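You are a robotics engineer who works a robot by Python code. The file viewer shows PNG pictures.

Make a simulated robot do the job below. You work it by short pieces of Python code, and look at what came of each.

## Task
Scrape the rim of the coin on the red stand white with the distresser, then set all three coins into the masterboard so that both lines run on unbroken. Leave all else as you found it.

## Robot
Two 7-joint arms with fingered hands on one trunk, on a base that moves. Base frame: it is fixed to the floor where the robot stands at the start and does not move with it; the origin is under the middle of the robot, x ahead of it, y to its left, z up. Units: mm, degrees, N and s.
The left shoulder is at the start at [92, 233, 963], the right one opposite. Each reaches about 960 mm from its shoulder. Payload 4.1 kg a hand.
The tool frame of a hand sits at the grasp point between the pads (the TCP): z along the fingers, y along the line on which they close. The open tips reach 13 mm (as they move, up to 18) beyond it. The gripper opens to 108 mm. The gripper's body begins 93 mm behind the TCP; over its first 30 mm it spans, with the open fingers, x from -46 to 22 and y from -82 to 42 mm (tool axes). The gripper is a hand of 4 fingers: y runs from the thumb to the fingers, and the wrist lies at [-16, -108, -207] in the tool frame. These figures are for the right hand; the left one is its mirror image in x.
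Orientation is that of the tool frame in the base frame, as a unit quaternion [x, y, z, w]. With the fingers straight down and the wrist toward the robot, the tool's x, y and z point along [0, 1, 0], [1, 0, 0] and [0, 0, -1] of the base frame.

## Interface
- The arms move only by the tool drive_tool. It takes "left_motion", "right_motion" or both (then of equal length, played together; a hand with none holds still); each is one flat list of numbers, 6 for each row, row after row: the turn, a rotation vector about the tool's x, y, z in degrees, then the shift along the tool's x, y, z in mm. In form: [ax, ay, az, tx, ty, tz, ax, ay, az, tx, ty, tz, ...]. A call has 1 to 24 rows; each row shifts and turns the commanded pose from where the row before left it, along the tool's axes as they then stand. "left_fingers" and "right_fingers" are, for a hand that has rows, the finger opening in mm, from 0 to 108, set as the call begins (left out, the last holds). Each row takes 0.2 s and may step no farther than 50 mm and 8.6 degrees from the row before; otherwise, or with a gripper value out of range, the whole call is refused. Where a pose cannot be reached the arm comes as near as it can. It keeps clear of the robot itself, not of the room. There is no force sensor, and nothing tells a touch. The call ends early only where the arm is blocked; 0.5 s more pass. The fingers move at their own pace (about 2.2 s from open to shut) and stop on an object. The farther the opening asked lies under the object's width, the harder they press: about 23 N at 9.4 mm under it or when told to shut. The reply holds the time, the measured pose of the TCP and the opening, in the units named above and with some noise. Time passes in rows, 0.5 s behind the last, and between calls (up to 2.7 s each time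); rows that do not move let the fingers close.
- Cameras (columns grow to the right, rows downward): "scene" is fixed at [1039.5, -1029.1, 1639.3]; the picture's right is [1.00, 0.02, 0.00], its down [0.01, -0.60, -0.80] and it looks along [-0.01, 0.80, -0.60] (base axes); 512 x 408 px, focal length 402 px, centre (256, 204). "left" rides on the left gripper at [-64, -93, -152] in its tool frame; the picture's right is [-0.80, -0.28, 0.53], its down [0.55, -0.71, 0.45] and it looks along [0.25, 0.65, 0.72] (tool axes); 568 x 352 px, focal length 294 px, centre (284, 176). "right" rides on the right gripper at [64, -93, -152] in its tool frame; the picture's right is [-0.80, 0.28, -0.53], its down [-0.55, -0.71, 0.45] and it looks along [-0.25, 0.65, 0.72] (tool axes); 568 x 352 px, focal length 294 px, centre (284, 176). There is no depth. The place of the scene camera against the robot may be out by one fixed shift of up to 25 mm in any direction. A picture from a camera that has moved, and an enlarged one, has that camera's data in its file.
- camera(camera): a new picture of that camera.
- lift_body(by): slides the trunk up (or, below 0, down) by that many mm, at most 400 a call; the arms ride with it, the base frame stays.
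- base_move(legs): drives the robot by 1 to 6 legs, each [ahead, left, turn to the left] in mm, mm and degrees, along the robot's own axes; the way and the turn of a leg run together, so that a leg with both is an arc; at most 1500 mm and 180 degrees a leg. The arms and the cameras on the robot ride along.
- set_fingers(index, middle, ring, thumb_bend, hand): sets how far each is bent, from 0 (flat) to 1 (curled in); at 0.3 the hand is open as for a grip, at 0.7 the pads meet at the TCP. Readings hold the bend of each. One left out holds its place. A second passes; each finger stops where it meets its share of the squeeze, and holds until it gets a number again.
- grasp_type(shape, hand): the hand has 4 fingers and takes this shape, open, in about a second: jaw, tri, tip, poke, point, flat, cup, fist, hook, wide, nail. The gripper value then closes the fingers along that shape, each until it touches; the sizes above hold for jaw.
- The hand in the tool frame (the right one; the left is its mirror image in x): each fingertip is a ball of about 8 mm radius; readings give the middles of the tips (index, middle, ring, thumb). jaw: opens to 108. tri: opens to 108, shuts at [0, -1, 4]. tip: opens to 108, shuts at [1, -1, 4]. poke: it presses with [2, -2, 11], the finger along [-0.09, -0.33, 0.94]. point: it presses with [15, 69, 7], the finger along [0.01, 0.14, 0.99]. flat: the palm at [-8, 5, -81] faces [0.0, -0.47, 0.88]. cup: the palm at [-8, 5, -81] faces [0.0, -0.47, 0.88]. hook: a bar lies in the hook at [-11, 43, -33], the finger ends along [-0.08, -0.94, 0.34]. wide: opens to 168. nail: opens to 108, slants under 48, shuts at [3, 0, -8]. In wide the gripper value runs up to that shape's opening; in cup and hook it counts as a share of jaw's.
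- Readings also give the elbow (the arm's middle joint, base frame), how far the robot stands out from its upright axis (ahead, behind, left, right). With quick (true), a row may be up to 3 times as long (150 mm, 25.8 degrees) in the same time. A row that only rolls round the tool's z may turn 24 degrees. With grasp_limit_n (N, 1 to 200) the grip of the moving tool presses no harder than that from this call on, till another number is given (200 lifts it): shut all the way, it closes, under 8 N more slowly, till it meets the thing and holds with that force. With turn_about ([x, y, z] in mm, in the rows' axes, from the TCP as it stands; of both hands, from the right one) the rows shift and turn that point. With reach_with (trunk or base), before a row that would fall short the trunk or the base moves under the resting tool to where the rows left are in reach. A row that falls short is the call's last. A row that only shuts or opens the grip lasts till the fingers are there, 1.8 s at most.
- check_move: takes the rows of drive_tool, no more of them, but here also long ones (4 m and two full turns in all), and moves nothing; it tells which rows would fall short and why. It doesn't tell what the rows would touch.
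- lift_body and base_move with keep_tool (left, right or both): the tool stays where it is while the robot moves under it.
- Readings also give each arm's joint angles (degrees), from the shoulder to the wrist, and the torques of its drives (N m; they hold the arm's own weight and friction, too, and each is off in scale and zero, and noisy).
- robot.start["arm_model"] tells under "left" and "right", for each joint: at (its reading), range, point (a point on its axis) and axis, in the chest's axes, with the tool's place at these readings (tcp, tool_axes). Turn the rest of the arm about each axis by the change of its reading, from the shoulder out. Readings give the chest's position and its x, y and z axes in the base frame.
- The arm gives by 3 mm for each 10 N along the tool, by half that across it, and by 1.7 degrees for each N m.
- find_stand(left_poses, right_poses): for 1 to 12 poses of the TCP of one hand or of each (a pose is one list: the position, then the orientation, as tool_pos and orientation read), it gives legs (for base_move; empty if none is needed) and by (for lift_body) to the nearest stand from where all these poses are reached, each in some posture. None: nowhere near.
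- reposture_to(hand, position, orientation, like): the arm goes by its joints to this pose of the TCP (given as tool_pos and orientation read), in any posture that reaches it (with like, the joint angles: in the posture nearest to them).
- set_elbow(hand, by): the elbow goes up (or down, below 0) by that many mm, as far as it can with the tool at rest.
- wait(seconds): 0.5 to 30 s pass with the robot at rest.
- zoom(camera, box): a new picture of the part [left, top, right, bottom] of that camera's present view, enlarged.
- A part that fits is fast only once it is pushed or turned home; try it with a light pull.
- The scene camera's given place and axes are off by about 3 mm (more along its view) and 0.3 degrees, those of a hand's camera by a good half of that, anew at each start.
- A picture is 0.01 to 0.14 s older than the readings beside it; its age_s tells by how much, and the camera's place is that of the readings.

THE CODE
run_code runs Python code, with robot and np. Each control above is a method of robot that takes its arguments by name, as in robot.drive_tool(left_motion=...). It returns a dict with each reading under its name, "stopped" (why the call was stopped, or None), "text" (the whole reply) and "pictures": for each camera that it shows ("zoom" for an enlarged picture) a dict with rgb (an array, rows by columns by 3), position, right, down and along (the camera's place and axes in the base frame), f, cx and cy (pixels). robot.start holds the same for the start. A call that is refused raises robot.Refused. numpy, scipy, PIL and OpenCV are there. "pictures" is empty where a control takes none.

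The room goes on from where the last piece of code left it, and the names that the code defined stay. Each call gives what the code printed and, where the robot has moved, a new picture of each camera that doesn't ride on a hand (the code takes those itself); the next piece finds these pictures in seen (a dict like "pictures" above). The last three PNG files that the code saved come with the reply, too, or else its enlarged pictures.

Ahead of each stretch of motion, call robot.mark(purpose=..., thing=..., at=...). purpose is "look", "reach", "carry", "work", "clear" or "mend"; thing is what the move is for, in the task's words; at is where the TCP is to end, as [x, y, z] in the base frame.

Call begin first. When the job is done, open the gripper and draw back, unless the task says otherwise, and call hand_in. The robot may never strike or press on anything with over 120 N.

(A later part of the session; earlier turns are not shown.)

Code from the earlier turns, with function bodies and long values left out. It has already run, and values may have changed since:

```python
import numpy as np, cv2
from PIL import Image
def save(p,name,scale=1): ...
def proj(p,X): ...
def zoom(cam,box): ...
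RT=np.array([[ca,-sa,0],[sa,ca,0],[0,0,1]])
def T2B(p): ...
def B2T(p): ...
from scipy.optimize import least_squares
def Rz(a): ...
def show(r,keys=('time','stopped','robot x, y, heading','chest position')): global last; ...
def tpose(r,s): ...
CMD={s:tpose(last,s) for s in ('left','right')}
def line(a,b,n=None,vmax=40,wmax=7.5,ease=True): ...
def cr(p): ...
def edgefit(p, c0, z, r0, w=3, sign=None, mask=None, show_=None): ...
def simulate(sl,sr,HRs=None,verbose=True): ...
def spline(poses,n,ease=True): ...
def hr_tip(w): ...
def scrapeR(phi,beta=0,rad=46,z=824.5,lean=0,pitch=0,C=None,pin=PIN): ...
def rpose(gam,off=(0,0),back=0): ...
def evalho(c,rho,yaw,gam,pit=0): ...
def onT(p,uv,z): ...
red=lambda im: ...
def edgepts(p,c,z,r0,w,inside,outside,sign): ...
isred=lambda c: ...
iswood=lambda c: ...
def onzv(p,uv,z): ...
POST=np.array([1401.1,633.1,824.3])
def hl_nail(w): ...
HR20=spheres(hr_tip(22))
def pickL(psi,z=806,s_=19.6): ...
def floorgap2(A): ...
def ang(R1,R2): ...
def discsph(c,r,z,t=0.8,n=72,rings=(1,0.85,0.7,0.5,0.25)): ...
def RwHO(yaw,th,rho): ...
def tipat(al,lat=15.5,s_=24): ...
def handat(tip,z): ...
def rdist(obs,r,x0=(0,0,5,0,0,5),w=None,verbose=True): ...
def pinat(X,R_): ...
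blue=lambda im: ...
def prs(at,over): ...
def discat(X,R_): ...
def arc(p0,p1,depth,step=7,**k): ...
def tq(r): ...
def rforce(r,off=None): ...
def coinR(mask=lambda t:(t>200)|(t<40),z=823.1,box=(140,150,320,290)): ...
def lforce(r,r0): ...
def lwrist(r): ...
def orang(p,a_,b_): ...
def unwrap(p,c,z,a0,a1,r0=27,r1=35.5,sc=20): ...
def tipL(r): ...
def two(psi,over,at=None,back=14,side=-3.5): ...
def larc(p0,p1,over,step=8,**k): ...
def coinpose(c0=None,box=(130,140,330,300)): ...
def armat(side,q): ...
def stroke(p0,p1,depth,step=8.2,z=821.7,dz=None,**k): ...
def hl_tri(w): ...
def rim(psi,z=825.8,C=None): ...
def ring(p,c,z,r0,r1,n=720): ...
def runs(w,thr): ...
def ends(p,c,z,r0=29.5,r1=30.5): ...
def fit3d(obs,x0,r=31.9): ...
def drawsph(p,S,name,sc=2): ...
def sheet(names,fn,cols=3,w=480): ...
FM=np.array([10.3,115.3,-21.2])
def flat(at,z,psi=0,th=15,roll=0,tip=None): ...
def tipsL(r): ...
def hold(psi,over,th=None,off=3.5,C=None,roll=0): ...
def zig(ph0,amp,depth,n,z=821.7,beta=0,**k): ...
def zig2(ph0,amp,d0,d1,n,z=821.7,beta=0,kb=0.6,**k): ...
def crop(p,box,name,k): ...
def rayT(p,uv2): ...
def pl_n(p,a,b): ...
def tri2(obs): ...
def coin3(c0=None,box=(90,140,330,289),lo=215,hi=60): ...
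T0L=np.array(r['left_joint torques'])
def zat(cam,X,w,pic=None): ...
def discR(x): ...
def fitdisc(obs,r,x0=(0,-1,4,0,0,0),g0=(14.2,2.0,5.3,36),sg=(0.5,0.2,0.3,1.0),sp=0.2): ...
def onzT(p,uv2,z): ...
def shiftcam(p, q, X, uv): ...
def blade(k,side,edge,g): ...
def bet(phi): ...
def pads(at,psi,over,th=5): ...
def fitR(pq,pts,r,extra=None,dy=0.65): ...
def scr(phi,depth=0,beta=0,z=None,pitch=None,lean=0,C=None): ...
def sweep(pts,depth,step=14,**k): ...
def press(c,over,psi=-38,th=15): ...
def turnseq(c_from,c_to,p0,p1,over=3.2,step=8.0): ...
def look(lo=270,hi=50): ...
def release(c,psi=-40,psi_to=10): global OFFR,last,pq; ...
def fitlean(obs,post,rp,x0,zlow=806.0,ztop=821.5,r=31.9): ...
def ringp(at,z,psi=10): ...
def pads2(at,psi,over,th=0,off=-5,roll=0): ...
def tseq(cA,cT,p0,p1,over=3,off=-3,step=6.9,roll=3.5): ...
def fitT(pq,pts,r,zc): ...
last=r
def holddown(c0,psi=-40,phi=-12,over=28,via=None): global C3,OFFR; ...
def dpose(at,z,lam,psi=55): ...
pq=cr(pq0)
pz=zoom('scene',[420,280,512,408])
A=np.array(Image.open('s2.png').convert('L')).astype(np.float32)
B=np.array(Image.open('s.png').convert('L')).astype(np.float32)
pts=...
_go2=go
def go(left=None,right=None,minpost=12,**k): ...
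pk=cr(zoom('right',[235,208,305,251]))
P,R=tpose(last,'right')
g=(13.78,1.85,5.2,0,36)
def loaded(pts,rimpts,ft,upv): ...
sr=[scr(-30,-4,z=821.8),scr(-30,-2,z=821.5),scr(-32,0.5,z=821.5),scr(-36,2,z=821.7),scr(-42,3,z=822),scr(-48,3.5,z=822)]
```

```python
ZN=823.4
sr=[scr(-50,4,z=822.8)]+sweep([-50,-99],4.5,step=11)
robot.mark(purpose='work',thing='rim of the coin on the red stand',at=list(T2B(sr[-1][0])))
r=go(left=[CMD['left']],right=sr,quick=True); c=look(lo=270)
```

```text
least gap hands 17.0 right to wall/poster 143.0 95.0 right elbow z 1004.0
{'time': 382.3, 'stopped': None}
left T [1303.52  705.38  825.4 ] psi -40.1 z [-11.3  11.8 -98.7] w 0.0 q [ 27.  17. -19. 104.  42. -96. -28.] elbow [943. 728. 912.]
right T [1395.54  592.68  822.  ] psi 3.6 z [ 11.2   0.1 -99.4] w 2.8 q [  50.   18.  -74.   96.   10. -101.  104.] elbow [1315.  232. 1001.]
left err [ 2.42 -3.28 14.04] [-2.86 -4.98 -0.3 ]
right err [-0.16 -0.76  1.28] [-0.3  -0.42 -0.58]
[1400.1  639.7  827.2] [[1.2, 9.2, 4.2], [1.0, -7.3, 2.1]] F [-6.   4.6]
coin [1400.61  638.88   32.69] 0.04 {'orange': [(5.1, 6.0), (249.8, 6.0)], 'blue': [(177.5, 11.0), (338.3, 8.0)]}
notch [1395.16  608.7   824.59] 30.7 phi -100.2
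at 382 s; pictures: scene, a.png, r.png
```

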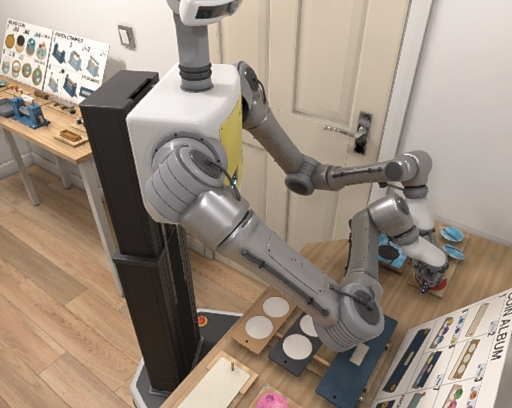

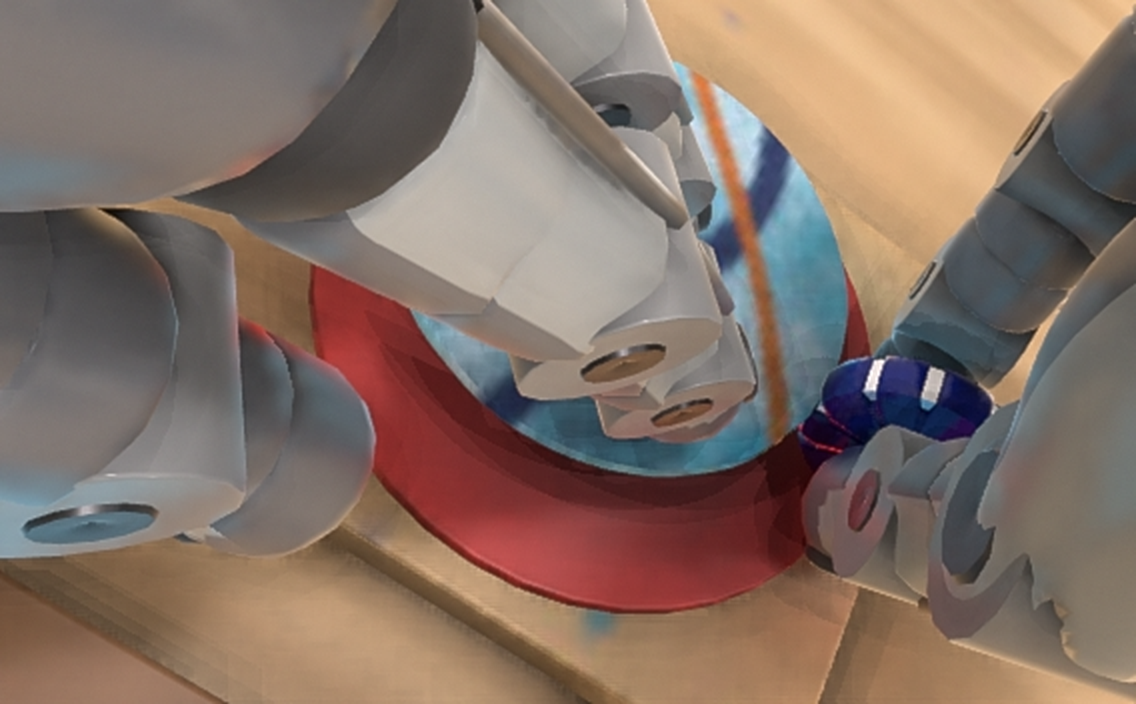

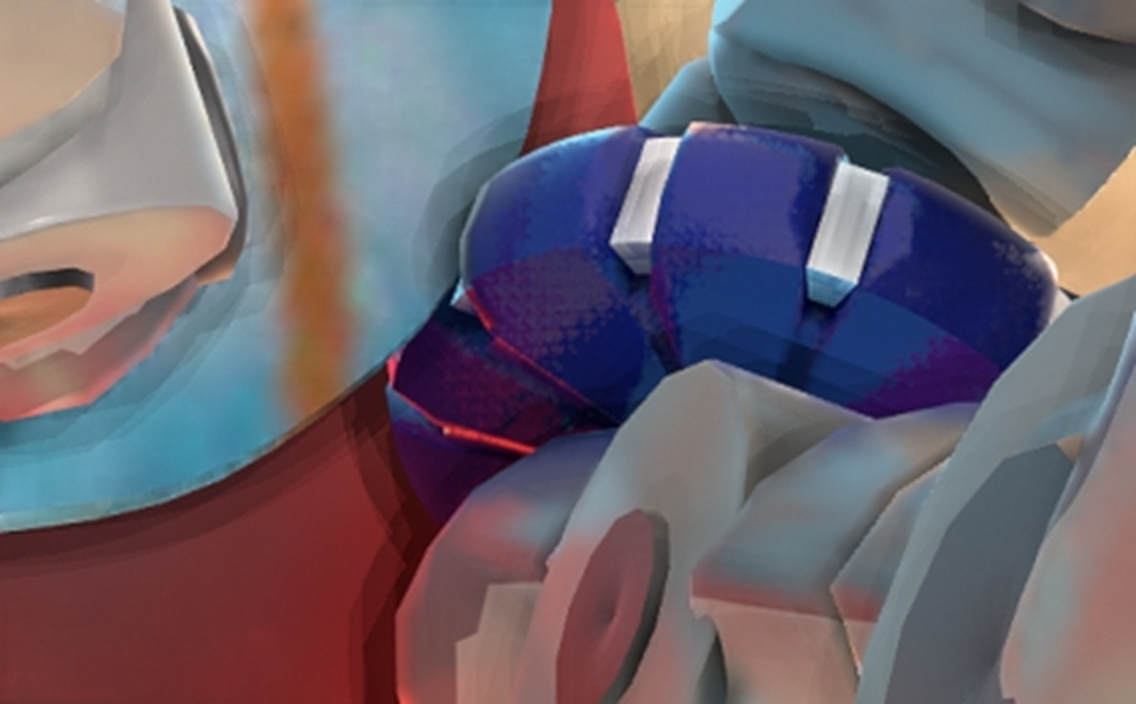

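```python
C3=np.array([1399.8,637.6,823.1])
sr=sweep([-99,12,-97,12],4.8,step=14); print(len(sr))
robot.mark(purpose='work',thing='rim of the coin on the red stand',at=list(T2B(sr[-1][0])))
r=go(left=[CMD['left']],right=sr,quick=True); c=look(lo=235)
```

```text
24
least gap hands 18.0 right to wall/poster 81.0 15.0 right elbow z 968.0
{'time': 387.8, 'stopped': None}
left T [1303.85  707.91  825.3 ] psi -39.0 z [-11.1  11.7 -98.7] w 0.0 q [ 27.  17. -19. 104.  42. -96. -27.] elbow [940. 726. 915.]
right T [1442.66  645.94  822.5 ] psi 97.0 z [ -1.6   9.9 -99.5] w 2.7 q [  93.   26. -132.   82.   69.   10.   34.] elbow [1387.  290. 1260.]
left err [ 2.75 -0.75 13.94] [-2.76 -5.23  0.72]
right err [0.21 1.3  1.78] [-0.29  0.18 -0.05]
[1401.6  643.4  827.3] [[3.1, 0.7, 1.1], [0.1, -16.1, 3.9]] F [-3.6  1.8]
coin [1397.57  639.08   31.64] 0.96 {'orange': [(58.6, 8.0), (174.1, 2.5)], 'blue': [(42.0, 9.5), (122.8, 4.5)]}
notch [1426.72  644.61  825.24] 29.7 phi 10.7
at 388 s; pictures: scene, a.png, r.png
```

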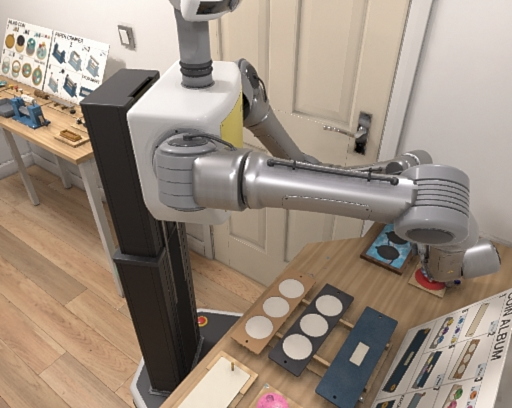

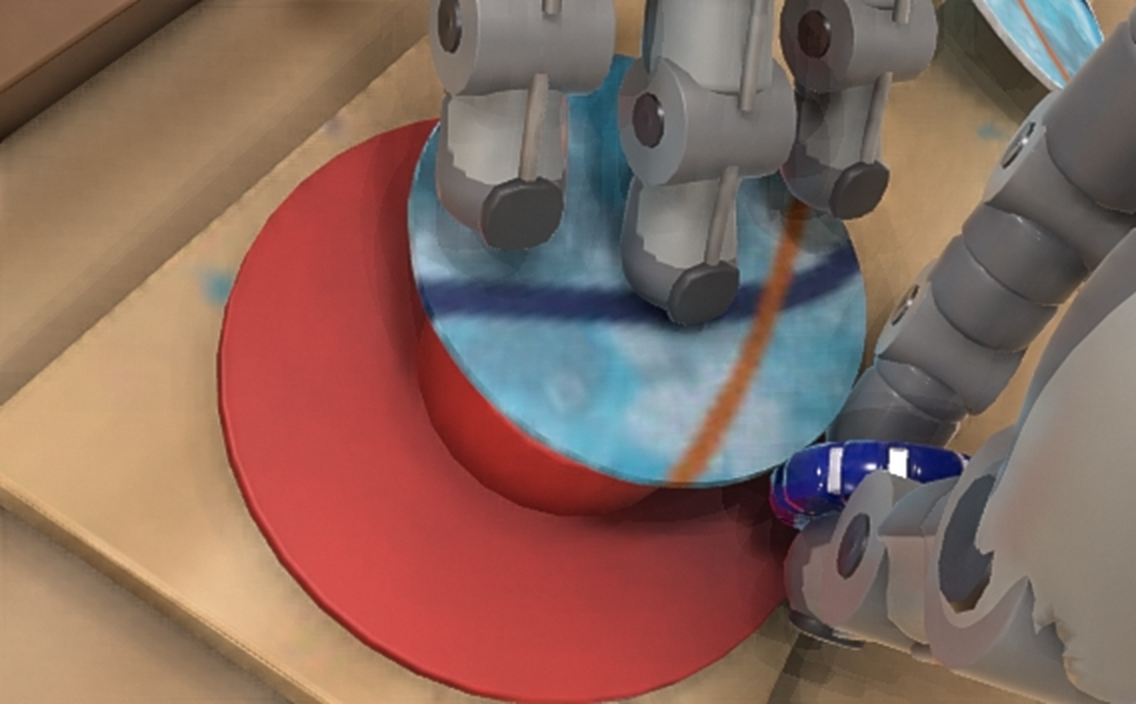

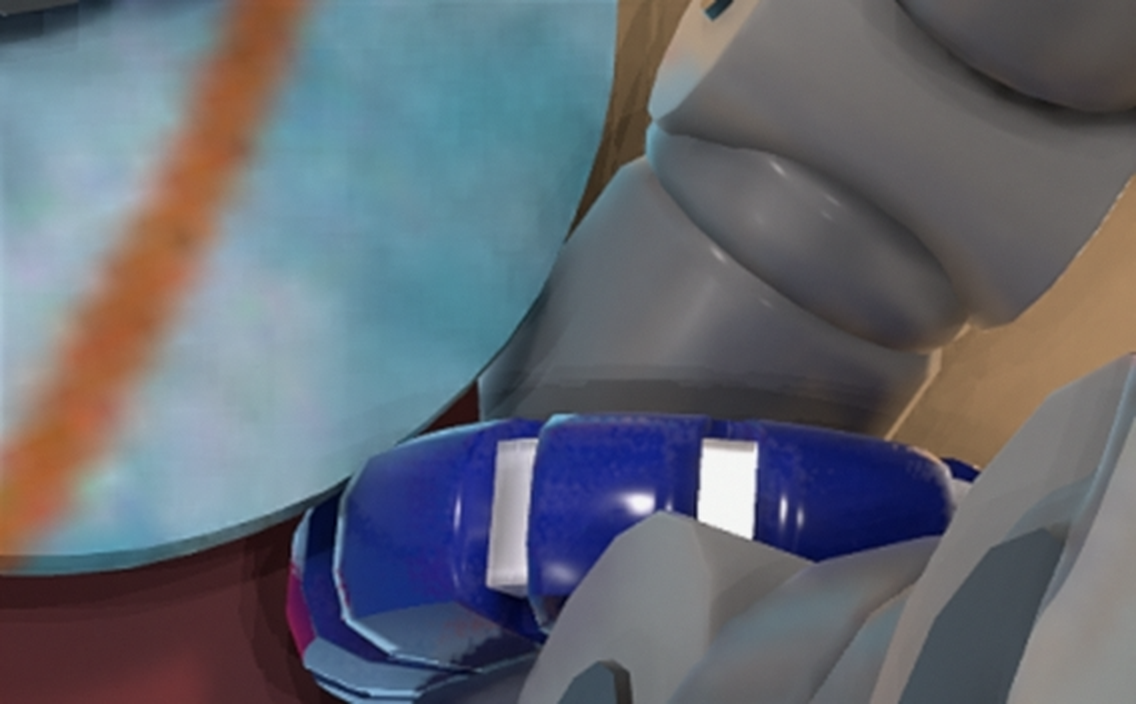

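```python
for spot,psi in (((1470,660),75),((1475,670),70),((1470,650),85),((1478,665),60)):
    for lam in (8,11):
        tg=dpose(spot,815,lam,psi); o=simulate([tpose(last,'left')],line(CMD['right'],tg,n=6),HR20,verbose=False); print(spot,psi,lam,o[-1,[0,3,4,6,9,11]].round(),o[:,4].min().round())
```

```text
(1470, 660) 75 8 [  47.   74.   15.    0. 1184.  -10.] 15.0
(1470, 660) 75 11 [  48.   64.   12.    0. 1215.    0.] 12.0
(1475, 670) 70 8 [  47.   77.   21.    0. 1159.  -16.] 21.0
(1475, 670) 70 11 [  48.   71.   15.    0. 1174.  -11.] 15.0
(1470, 650) 85 8 [  47.   50.   13.    0. 1249.   18.] 13.0
(1470, 650) 85 11 [  48.   40.    8.    0. 1246.   25.] 8.0
(1478, 665) 60 8 [  45.   76.   30.    0. 1121.  -28.] 23.0
(1478, 665) 60 11 [  46.   72.   21.    0. 1124.  -24.] 19.0
at 388 s; pictures: none, as the robot has not moved
```

```python
spot=(1478,665); P0,R0=CMD['right']
tg=dpose(spot,815.6,10,60)
sr=[(P0+[6,-3,1],R0)]+spline([(P0+[6,-3,1],R0),(P0+[22,2,9],R0@Rz(10)),dpose(spot,828,8,63),dpose(spot,820,10,60)],8)+[dpose(spot,817,10,60),tg]
robot.mark(purpose='mend',thing='distresser',at=list(T2B(tg[0])))
r=go(left=[CMD['left']],right=sr); print(r['right_fingertips'])
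pq0=zoom('right',[235,200,325,256]); save(pq0,'r.png',2)
P,R=tpose(last,'right'); pS=zat('scene',P+R@[-8,0,8],44); save(pS,'s.png',2)
```

```text
least gap hands 24.0 right to wall/poster 73.0 23.0 right elbow z 1126.0
{'time': 390.5, 'stopped': None}
left T [1304.52  707.28  825.6 ] psi -39.1 z [-11.4  11.8 -98.7] w 0.0 q [ 27.  17. -19. 104.  42. -96. -27.] elbow [939. 726. 918.]
right T [1478.37  662.84  816.2 ] psi 59.6 z [ -9.7  17.5 -98. ] w 2.3 q [ 67.  31. -89.  80.  43. -28.  60.] elbow [1385.  211. 1116.]
left err [ 3.42 -1.38 14.24] [-2.77 -5.06  0.62]
right err [-1.13 -0.35  1.39] [-0.08 -0.06 -0.4 ]
[[3.0, 2.5, 1.8], [-8.7, -3.0, -62.6], [-27.6, -5.4, -70.3], [0.3, -13.9, 3.7]]
at 390 s; pictures: scene, r.png, s.png
```

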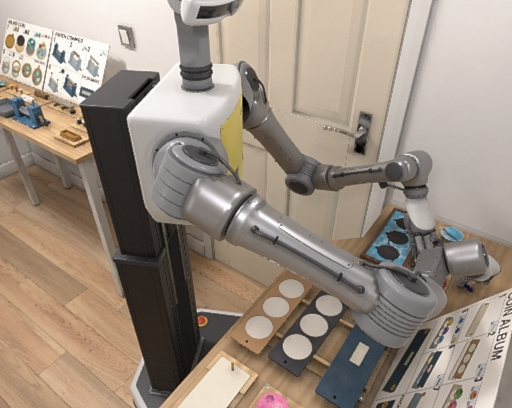

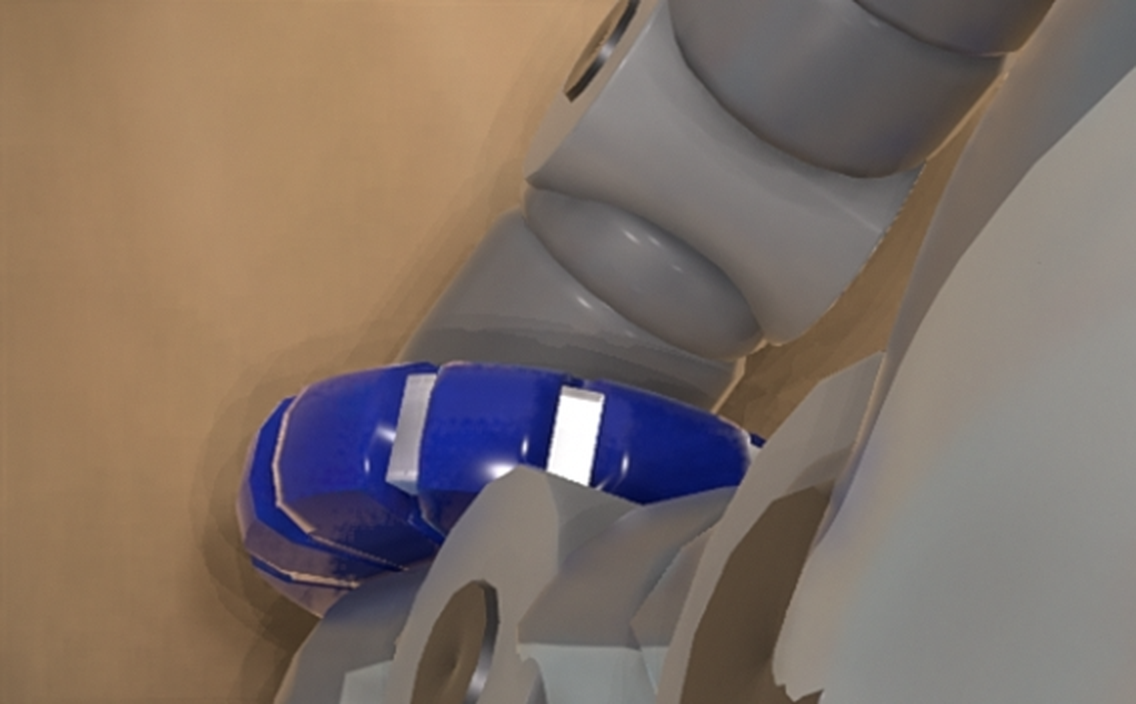

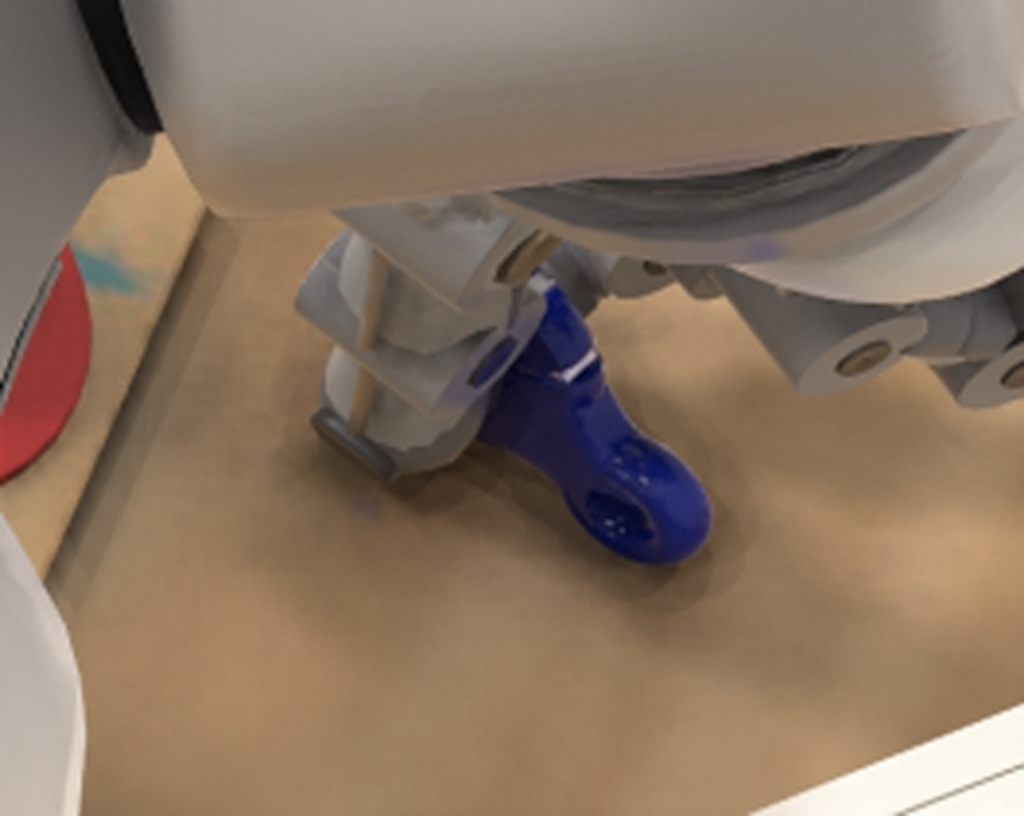

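```python
cP=np.array([1401.5,640.0]); print(CMD['left'][0]+CMD['left'][1]@FM)
l1=flat((1400.0,639.5),830-13,-40,15)
r=go(left=line(CMD['left'],l1,n=6),right=[CMD['right']],rf=10); print(tipsL(r),r['left_fingertips'][1],r['left_bend'],np.array(r['left_joint torques'])-T0L,r['right_fingertips'])
pq0=zoom('right',[240,200,320,250]); save(pq0,'r.png',2); pq=cr(pq0)
P,R=tpose(last,'right'); pS=zat('scene',P+R@[-8,0,8],44); save(pS,'s.png',2)
p=zat('right',[1400,643,823],220); save(p,'a.png',2)
```

```text
[1397.24  641.44  802.  ]
left elbow at end [960 729 923] least gap to wall/handle 102 94 ik err 0
{'time': 392.9, 'stopped': None}
left T [1304.6  705.4  833.1] psi -39.4 z [-15.2  13.9 -97.9] w 0.0 q [ 29.  17. -20. 104.  42. -99. -26.] elbow [954. 730. 921.]
right T [1477.76  664.96  814.1 ] psi 59.6 z [ -9.7  17.5 -98. ] w 7.2 q [ 66.  31. -89.  80.  42. -28.  60.] elbow [1381.  211. 1116.]
left err [ 0.74 -1.33  6.74] [-1.53 -2.82  0.48]
right err [-1.74  1.78 -0.71] [-0.08 -0.06 -0.4 ]
[[1379.6  627.   837.4]
 [1398.9  641.4  828.6]
 [1409.7  663.2  837. ]
 [1341.1  656.6  851.3]] [10.5, 112.0, -18.8] [0.0, 0.02, 0.0, 0.3] [-5.46  1.13 -4.28 -7.42  0.12 -2.36 -0.22] [[1.3, 12.1, 4.7], [-8.2, -4.5, -51.0], [-27.0, -7.4, -59.6], [-0.2, -12.9, 3.7]]
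at 393 s; pictures: scene, r.png, s.png, a.png
```

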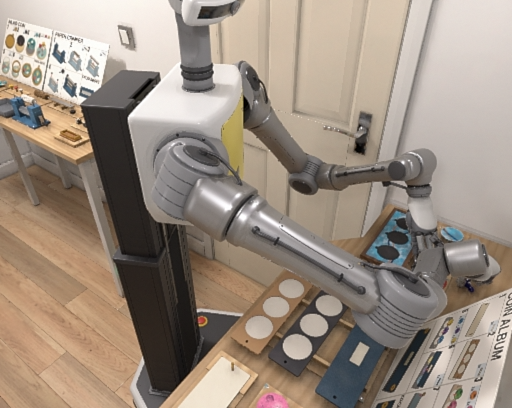

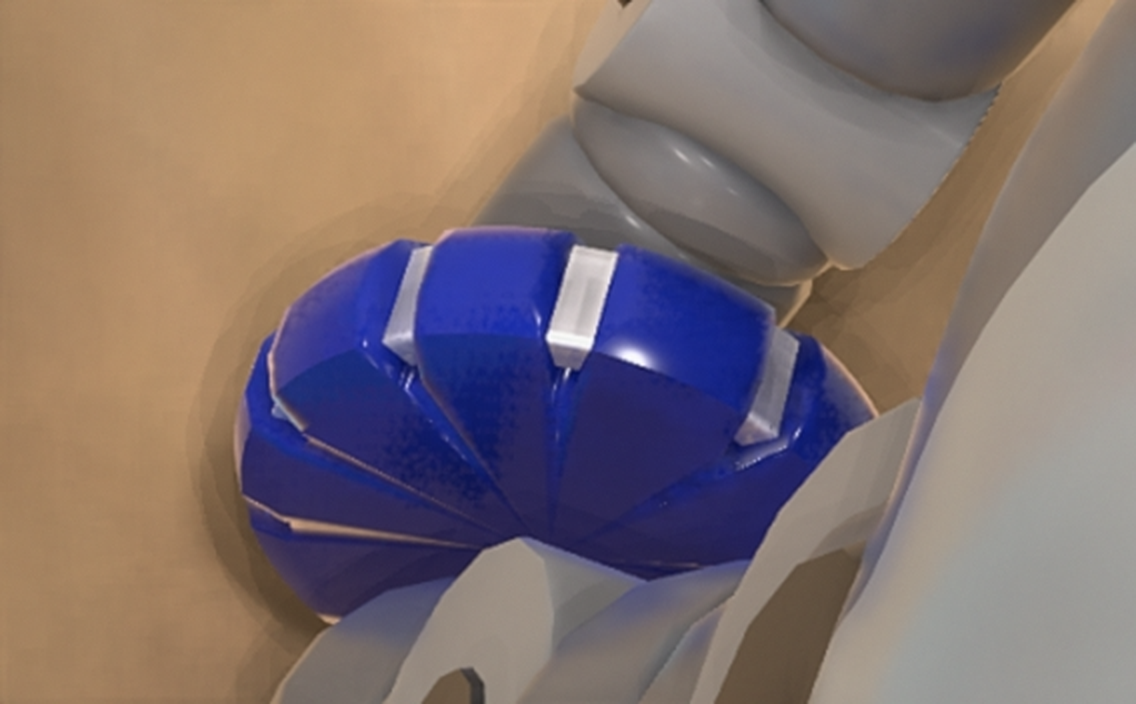

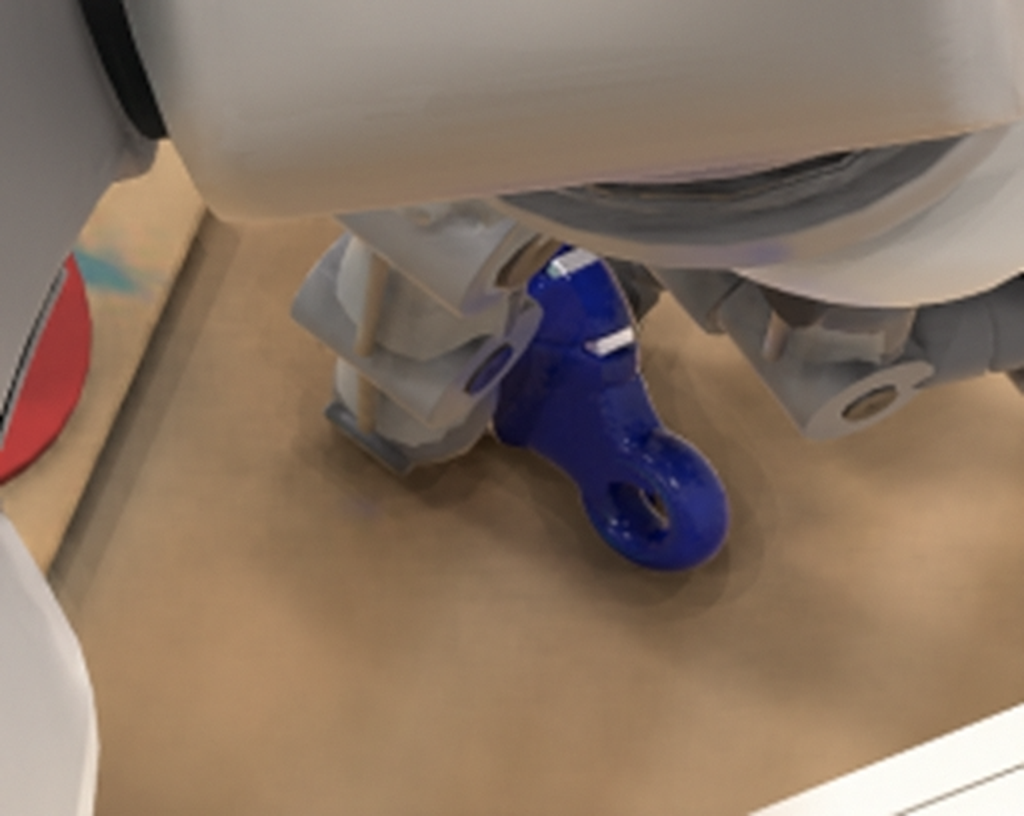

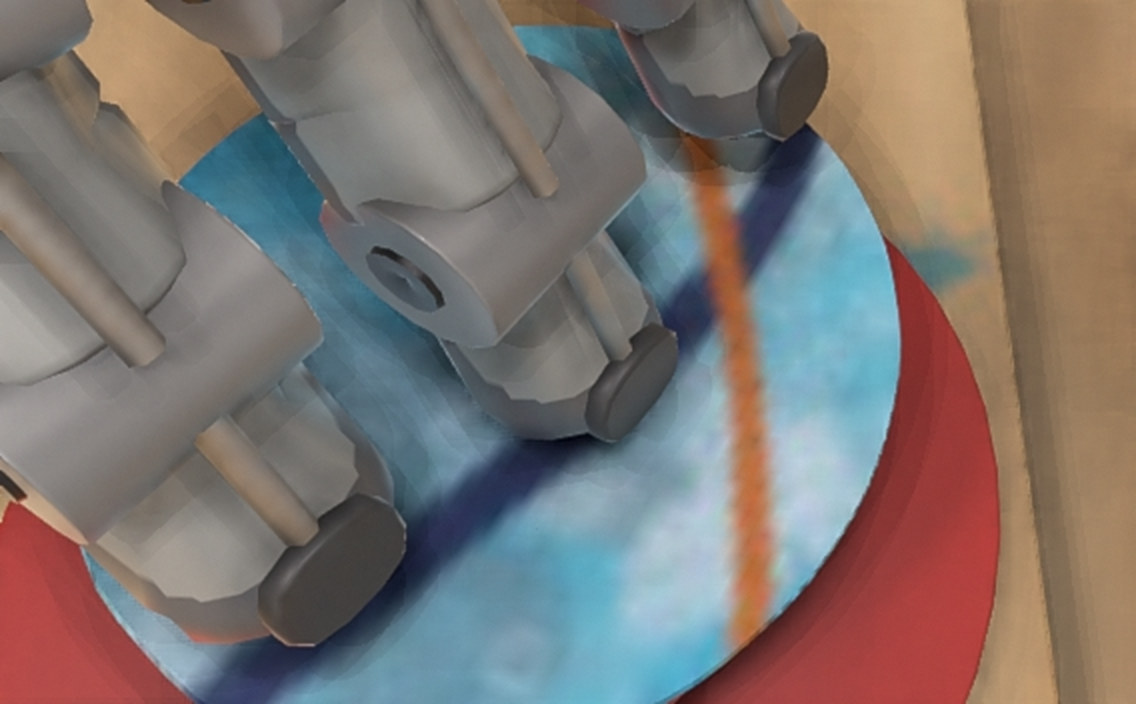

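```python
pts=[(2,1,1,(572,245)),(2,1,-1,(617,252)),(2,-1,1,(547,334)),(2,-1,-1,(592,339)),(3,1,1,(413,250)),(3,-1,1,(384,337)),(1,1,-1,(799,339)),(1,-1,-1,(779,431)),(4,-1,1,(271,413))]
xs=fitT(pq,pts,last,815.2)
m=lambda t:((t%360>285)|(t%360<35))|((t%360>150)&(t%360<165))
c,res_,n=edgefit(cr(p),(1398,643),823.1,32,w=4,sign=blue,mask=m); c,res_,n=edgefit(cr(p),c,823.1,32,w=2,sign=blue,mask=m); print(c,res_,ends(cr(p),c,823.1))
```

```text
centre [-0.   1.7 -0.9] tilts [6.6 0.1 6. ] notch [13.4  1.4  1.9] axis [-0.    0.99  0.12] res 2.0
[1396.83  644.54   31.87] 0.0351336264814428 {'orange': [(305.0, 5.5)], 'blue': [(37.5, 6.0), (138.4, 5.5), (234.2, 11.5)]}
at 393 s; pictures: none, as the robot has not moved
```

```python
Pc,Rc=CMD['right']; t5=(Pc+Rc@[-2.8,1.5,-4.6],Rc)
l2=flat((1407.5,627.0),830-4,-40,15)
robot.mark(purpose='mend',thing='distresser',at=list(T2B(t5[0])))
r=go(left=line(CMD['left'],l2,n=6),right=line(CMD['right'],t5,n=3)); print(tipsL(r),r['left_fingertips'][1],r['left_bend'],np.array(r['left_joint torques'])-T0L)
r=go(right=[t5],rf=0); print(r['right_fingertips'],tipsL(r)[1],r['left_bend'])
pq0=zoom('right',[240,200,320,250]); save(pq0,'r.png',2); pq=cr(pq0)
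p=zat('right',[1400,636,823],240); save(p,'a.png',2)
c,res_,n=edgefit(cr(p),POST,823.1,32,w=5,sign=blue,mask=m); c,res_,n=edgefit(cr(p),c,823.1,32,w=2,sign=blue,mask=m); print(c,res_,ends(cr(p),c,823.1))
```

```text
least gap hands 38.0 right to wall/poster 69.0 22.0 right elbow z 1118.0
left elbow at end [970 725 926] least gap to wall/handle 106 94 ik err 0
{'time': 395.3, 'stopped': None}
left T [1311.21  693.67  837.2 ] psi -39.7 z [-19.1  15.9 -96.9] w 0.0 q [  30.   16.  -22.  103.   41. -102.  -24.] elbow [970. 724. 925.]
right T [1482.67  662.76  819.9 ] psi 59.6 z [ -9.9  17.5 -98. ] w 8.6 q [ 67.  32. -89.  80.  43. -28.  60.] elbow [1385.  206. 1121.]
left err [-0.16 -0.55  1.84] [-0.39 -0.49  0.25]
right err [-0.45  0.43  0.91] [-0.08  0.06 -0.39]
[[1386.   615.   836.9]
 [1407.9  627.6  830. ]
 [1416.2  651.   836. ]
 [1348.2  644.4  852.9]] [11.0, 114.7, -22.0] [0.0, 0.0, 0.0, 0.3] [ 0.66  0.24 -0.68 -1.72 -0.07 -0.56 -0.08]
{'time': 396.4, 'stopped': None}
left T [1311.35  693.29  837.1 ] psi -40.2 z [-19.3  16.3 -96.8] w 0.0 q [  30.   16.  -22.  103.   41. -102.  -24.] elbow [970. 724. 925.]
right T [1482.73  662.67  819.7 ] psi 59.6 z [ -9.9  17.5 -98. ] w 3.0 q [ 67.  32. -89.  80.  43. -28.  60.] elbow [1385.  206. 1121.]
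right err [-0.39  0.35  0.71] [-0.08  0.06 -0.39]
[[1.9, 8.2, 3.3], [-9.6, -3.8, -56.5], [-27.5, -7.9, -64.9], [1.4, -8.9, 3.0]] [1407.5  626.5  829.5] [0.0, 0.0, 0.0, 0.3]
[1403.93  630.58   31.99] 0.04027290643132986 {'orange': [], 'blue': [(38.9, 10.5)]}
at 396 s; pictures: scene, r.png, a.png
```

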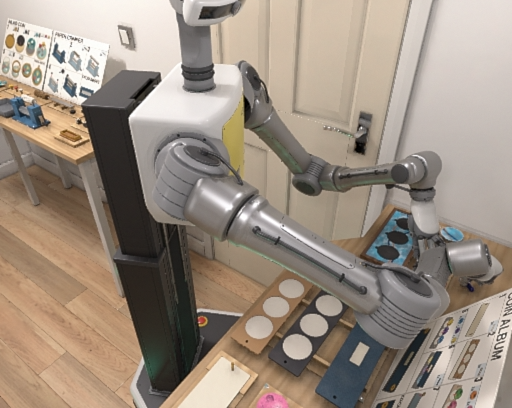

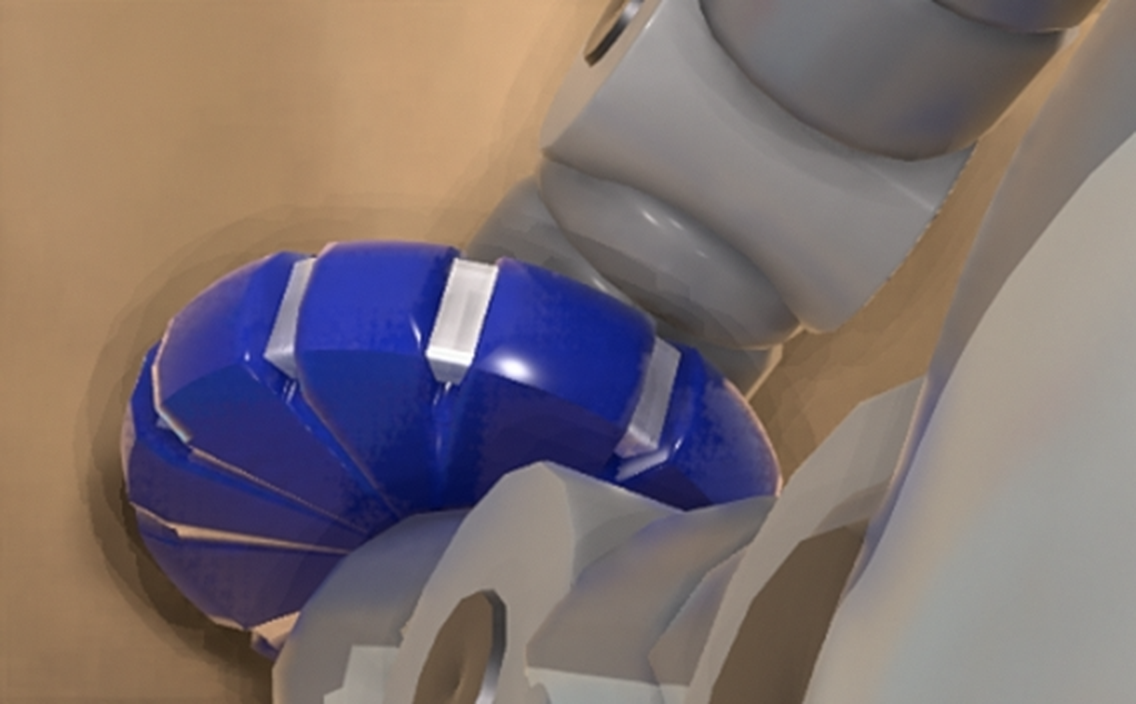

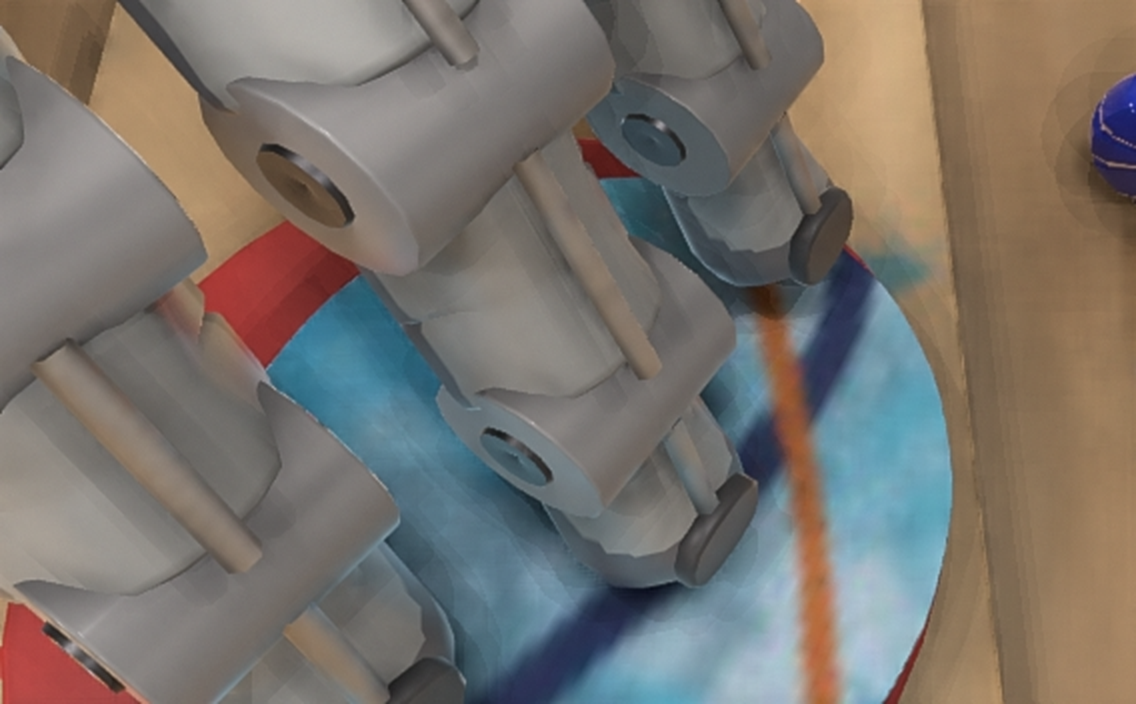

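```python
import inspect
pts=[(2,1,1,(454,259)),(2,1,-1,(498,266)),(2,-1,1,(427,349)),(2,-1,-1,(473,353)),(3,1,1,(295,262)),(3,-1,1,(264,355)),(1,1,-1,(680,353)),(1,-1,-1,(657,447)),(4,-1,1,(158,424))]
x=fitT(pq,pts,last,815.2); nt,Rd=fitR(pq,pts,last)
show(last)
print(last['right_fingertips'],last['left_bend'],last['right_bend'])
save(pq,'r.png',2)
p=robot.camera(camera='right')['pictures']['right']; save(p,'a.png',2)
p=robot.camera(camera='scene')['pictures']['scene']; save(p,'s.png',2)
```

```text
centre [6.3 1.4 5.8] tilts [ 6.3 -1.   7. ] notch [19.8  0.9  8.4] axis [0.02 0.99 0.11] res 1.8
centre [6.9 0.2 3.9] tilts [ 5.9 -0.6  6.3] notch [20.4 -0.2  6.6] normal [ 0.98 -0.03  0.2 ] axis [0.01 0.99 0.1 ] res 1.8
{'time': 396.4, 'stopped': None, 'robot x, y, heading': [869.5, -219.1, -7.3], 'chest position': [873.5, -218.9, 1228.4]}
left T [1311.35  693.29  837.1 ] psi -40.2 z [-19.3  16.3 -96.8] w 0.0 q [  30.   16.  -22.  103.   41. -102.  -24.] elbow [970. 724. 925.]
right T [1482.73  662.67  819.7 ] psi 59.6 z [ -9.9  17.5 -98. ] w 3.0 q [ 67.  32. -89.  80.  43. -28.  60.] elbow [1385.  206. 1121.]
[[1.9, 8.2, 3.3], [-9.6, -3.8, -56.5], [-27.5, -7.9, -64.9], [1.4, -8.9, 3.0]] [0.0, 0.0, 0.0, 0.3] [0.7, 0.96, 0.98, 0.69]
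at 396 s; pictures: r.png, a.png, s.png
```

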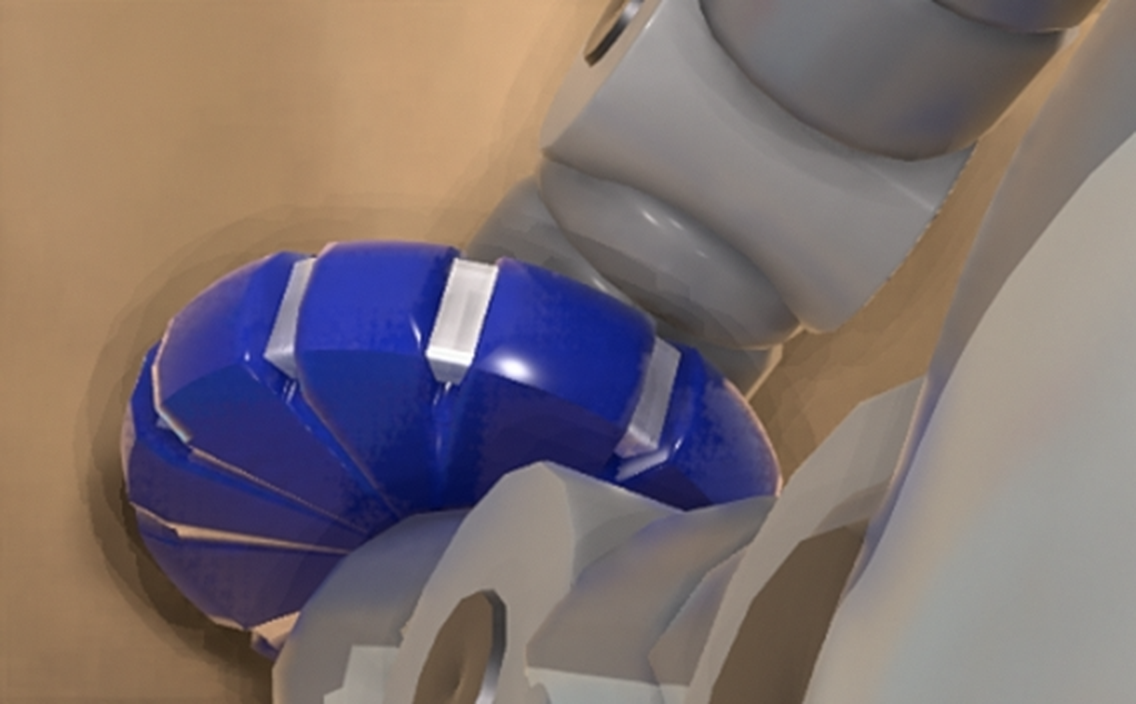

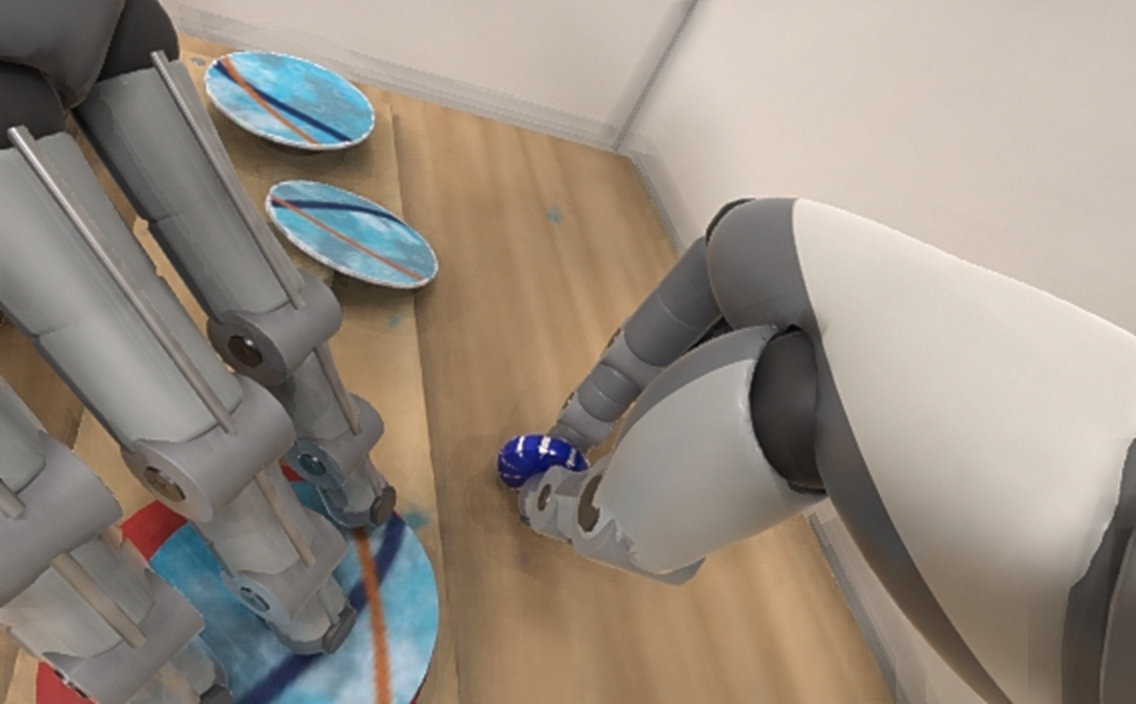

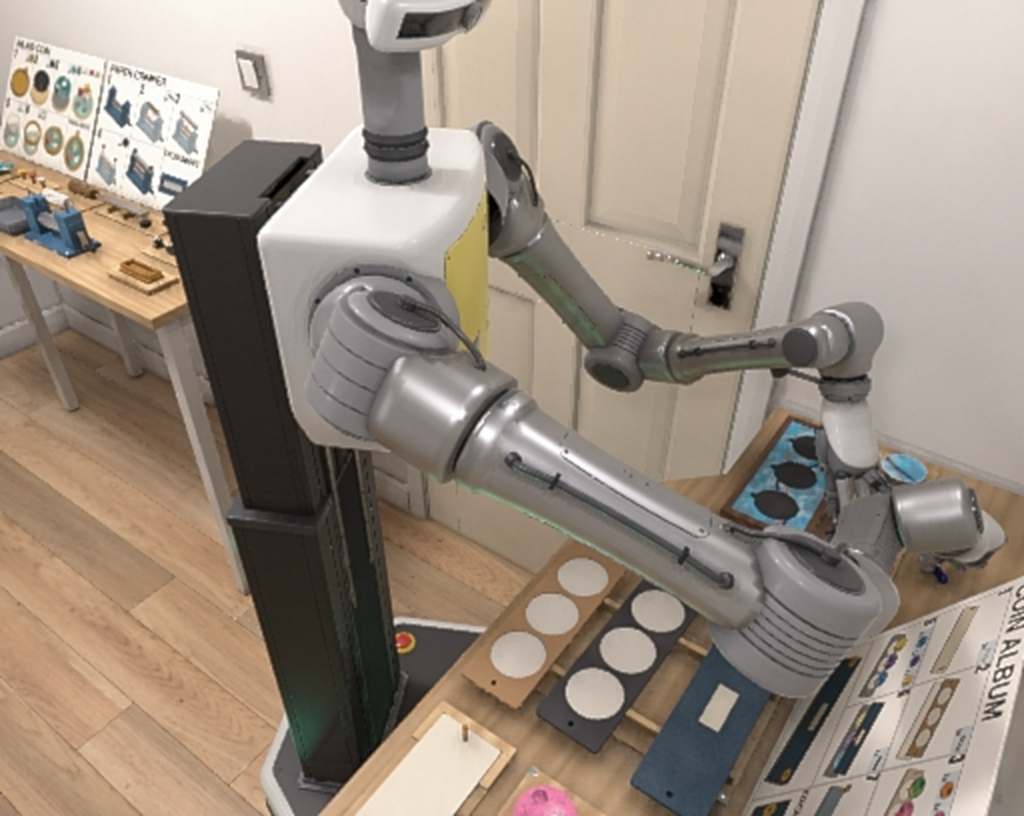

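```python
p=zoom('right',[125,82,225,150]); save(p,'a.png',2)
p=zoom('right',[150,250,250,352]); save(p,'b.png',2)
p=zoom('right',[98,20,194,80]); save(p,'c.png',2)
```

```text
at 396 s; pictures: a.png, b.png, c.png
```

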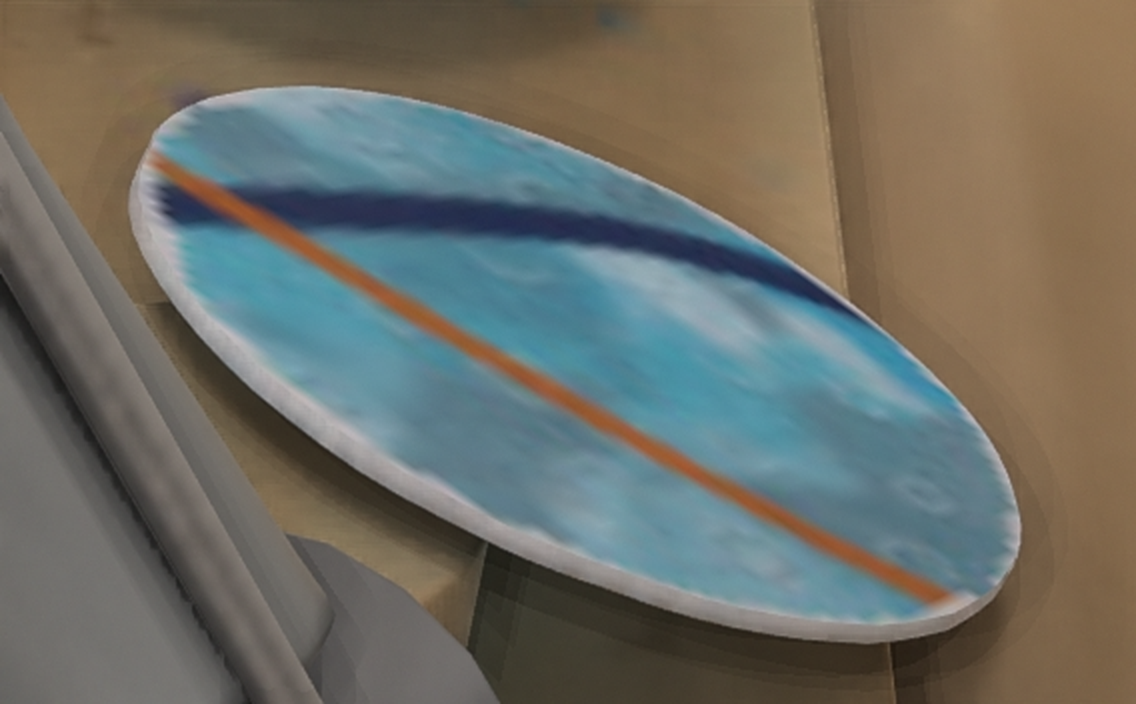

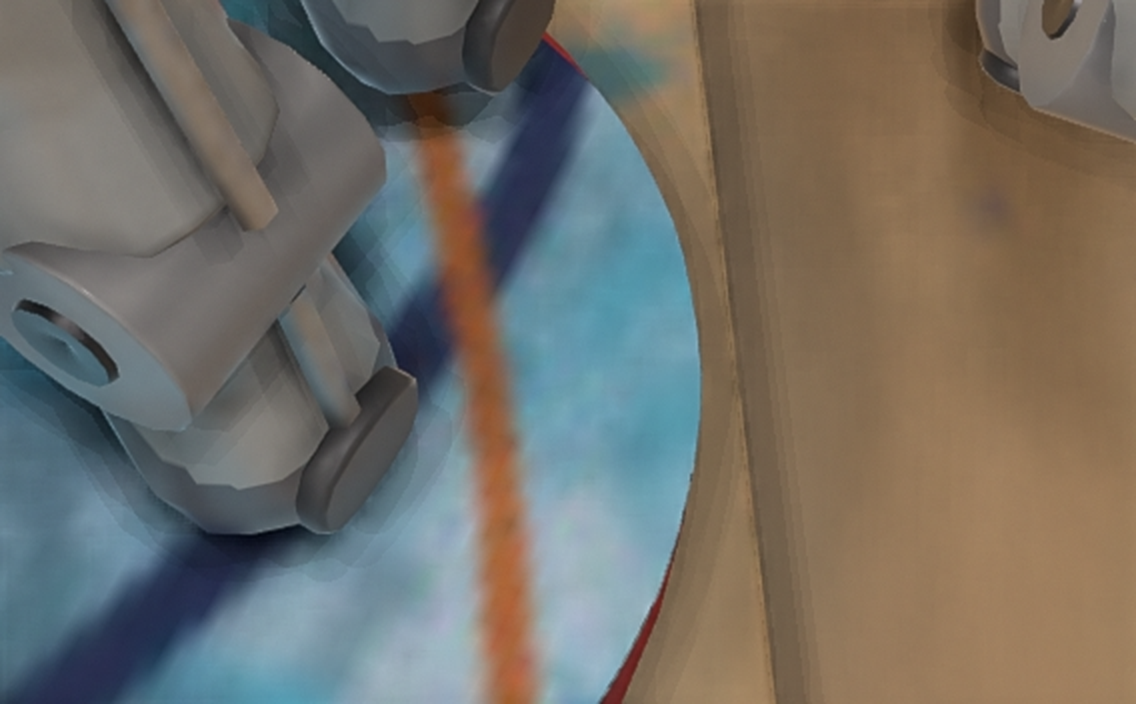

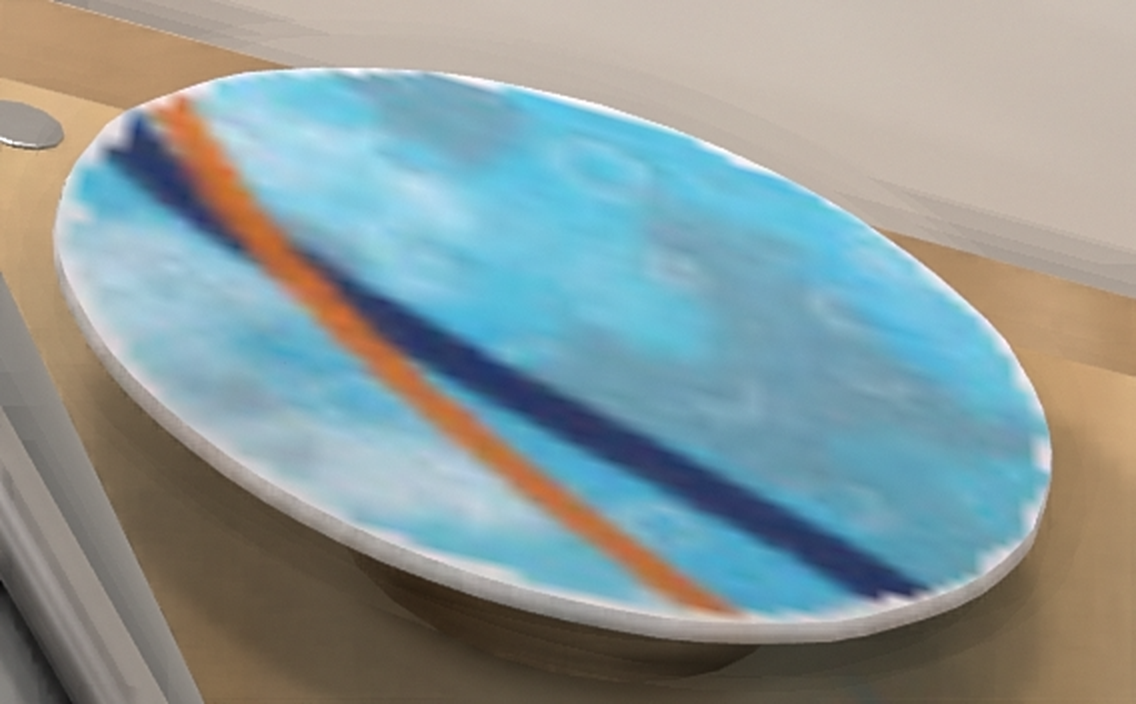

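```python
p=robot.camera(camera='left')['pictures']['left']; save(p,'a.png',2); print(B2T(p['position']))
p1=zat('left',[1403.9,630.6,822],150,p); save(p1,'b.png',2)
p2=zat('scene',[1403.9,630.6,822],85); save(p2,'c.png',2)
```

```text
[1231.54  677.87 1007.9 ]
at 396 s; pictures: a.png, b.png, c.png
```

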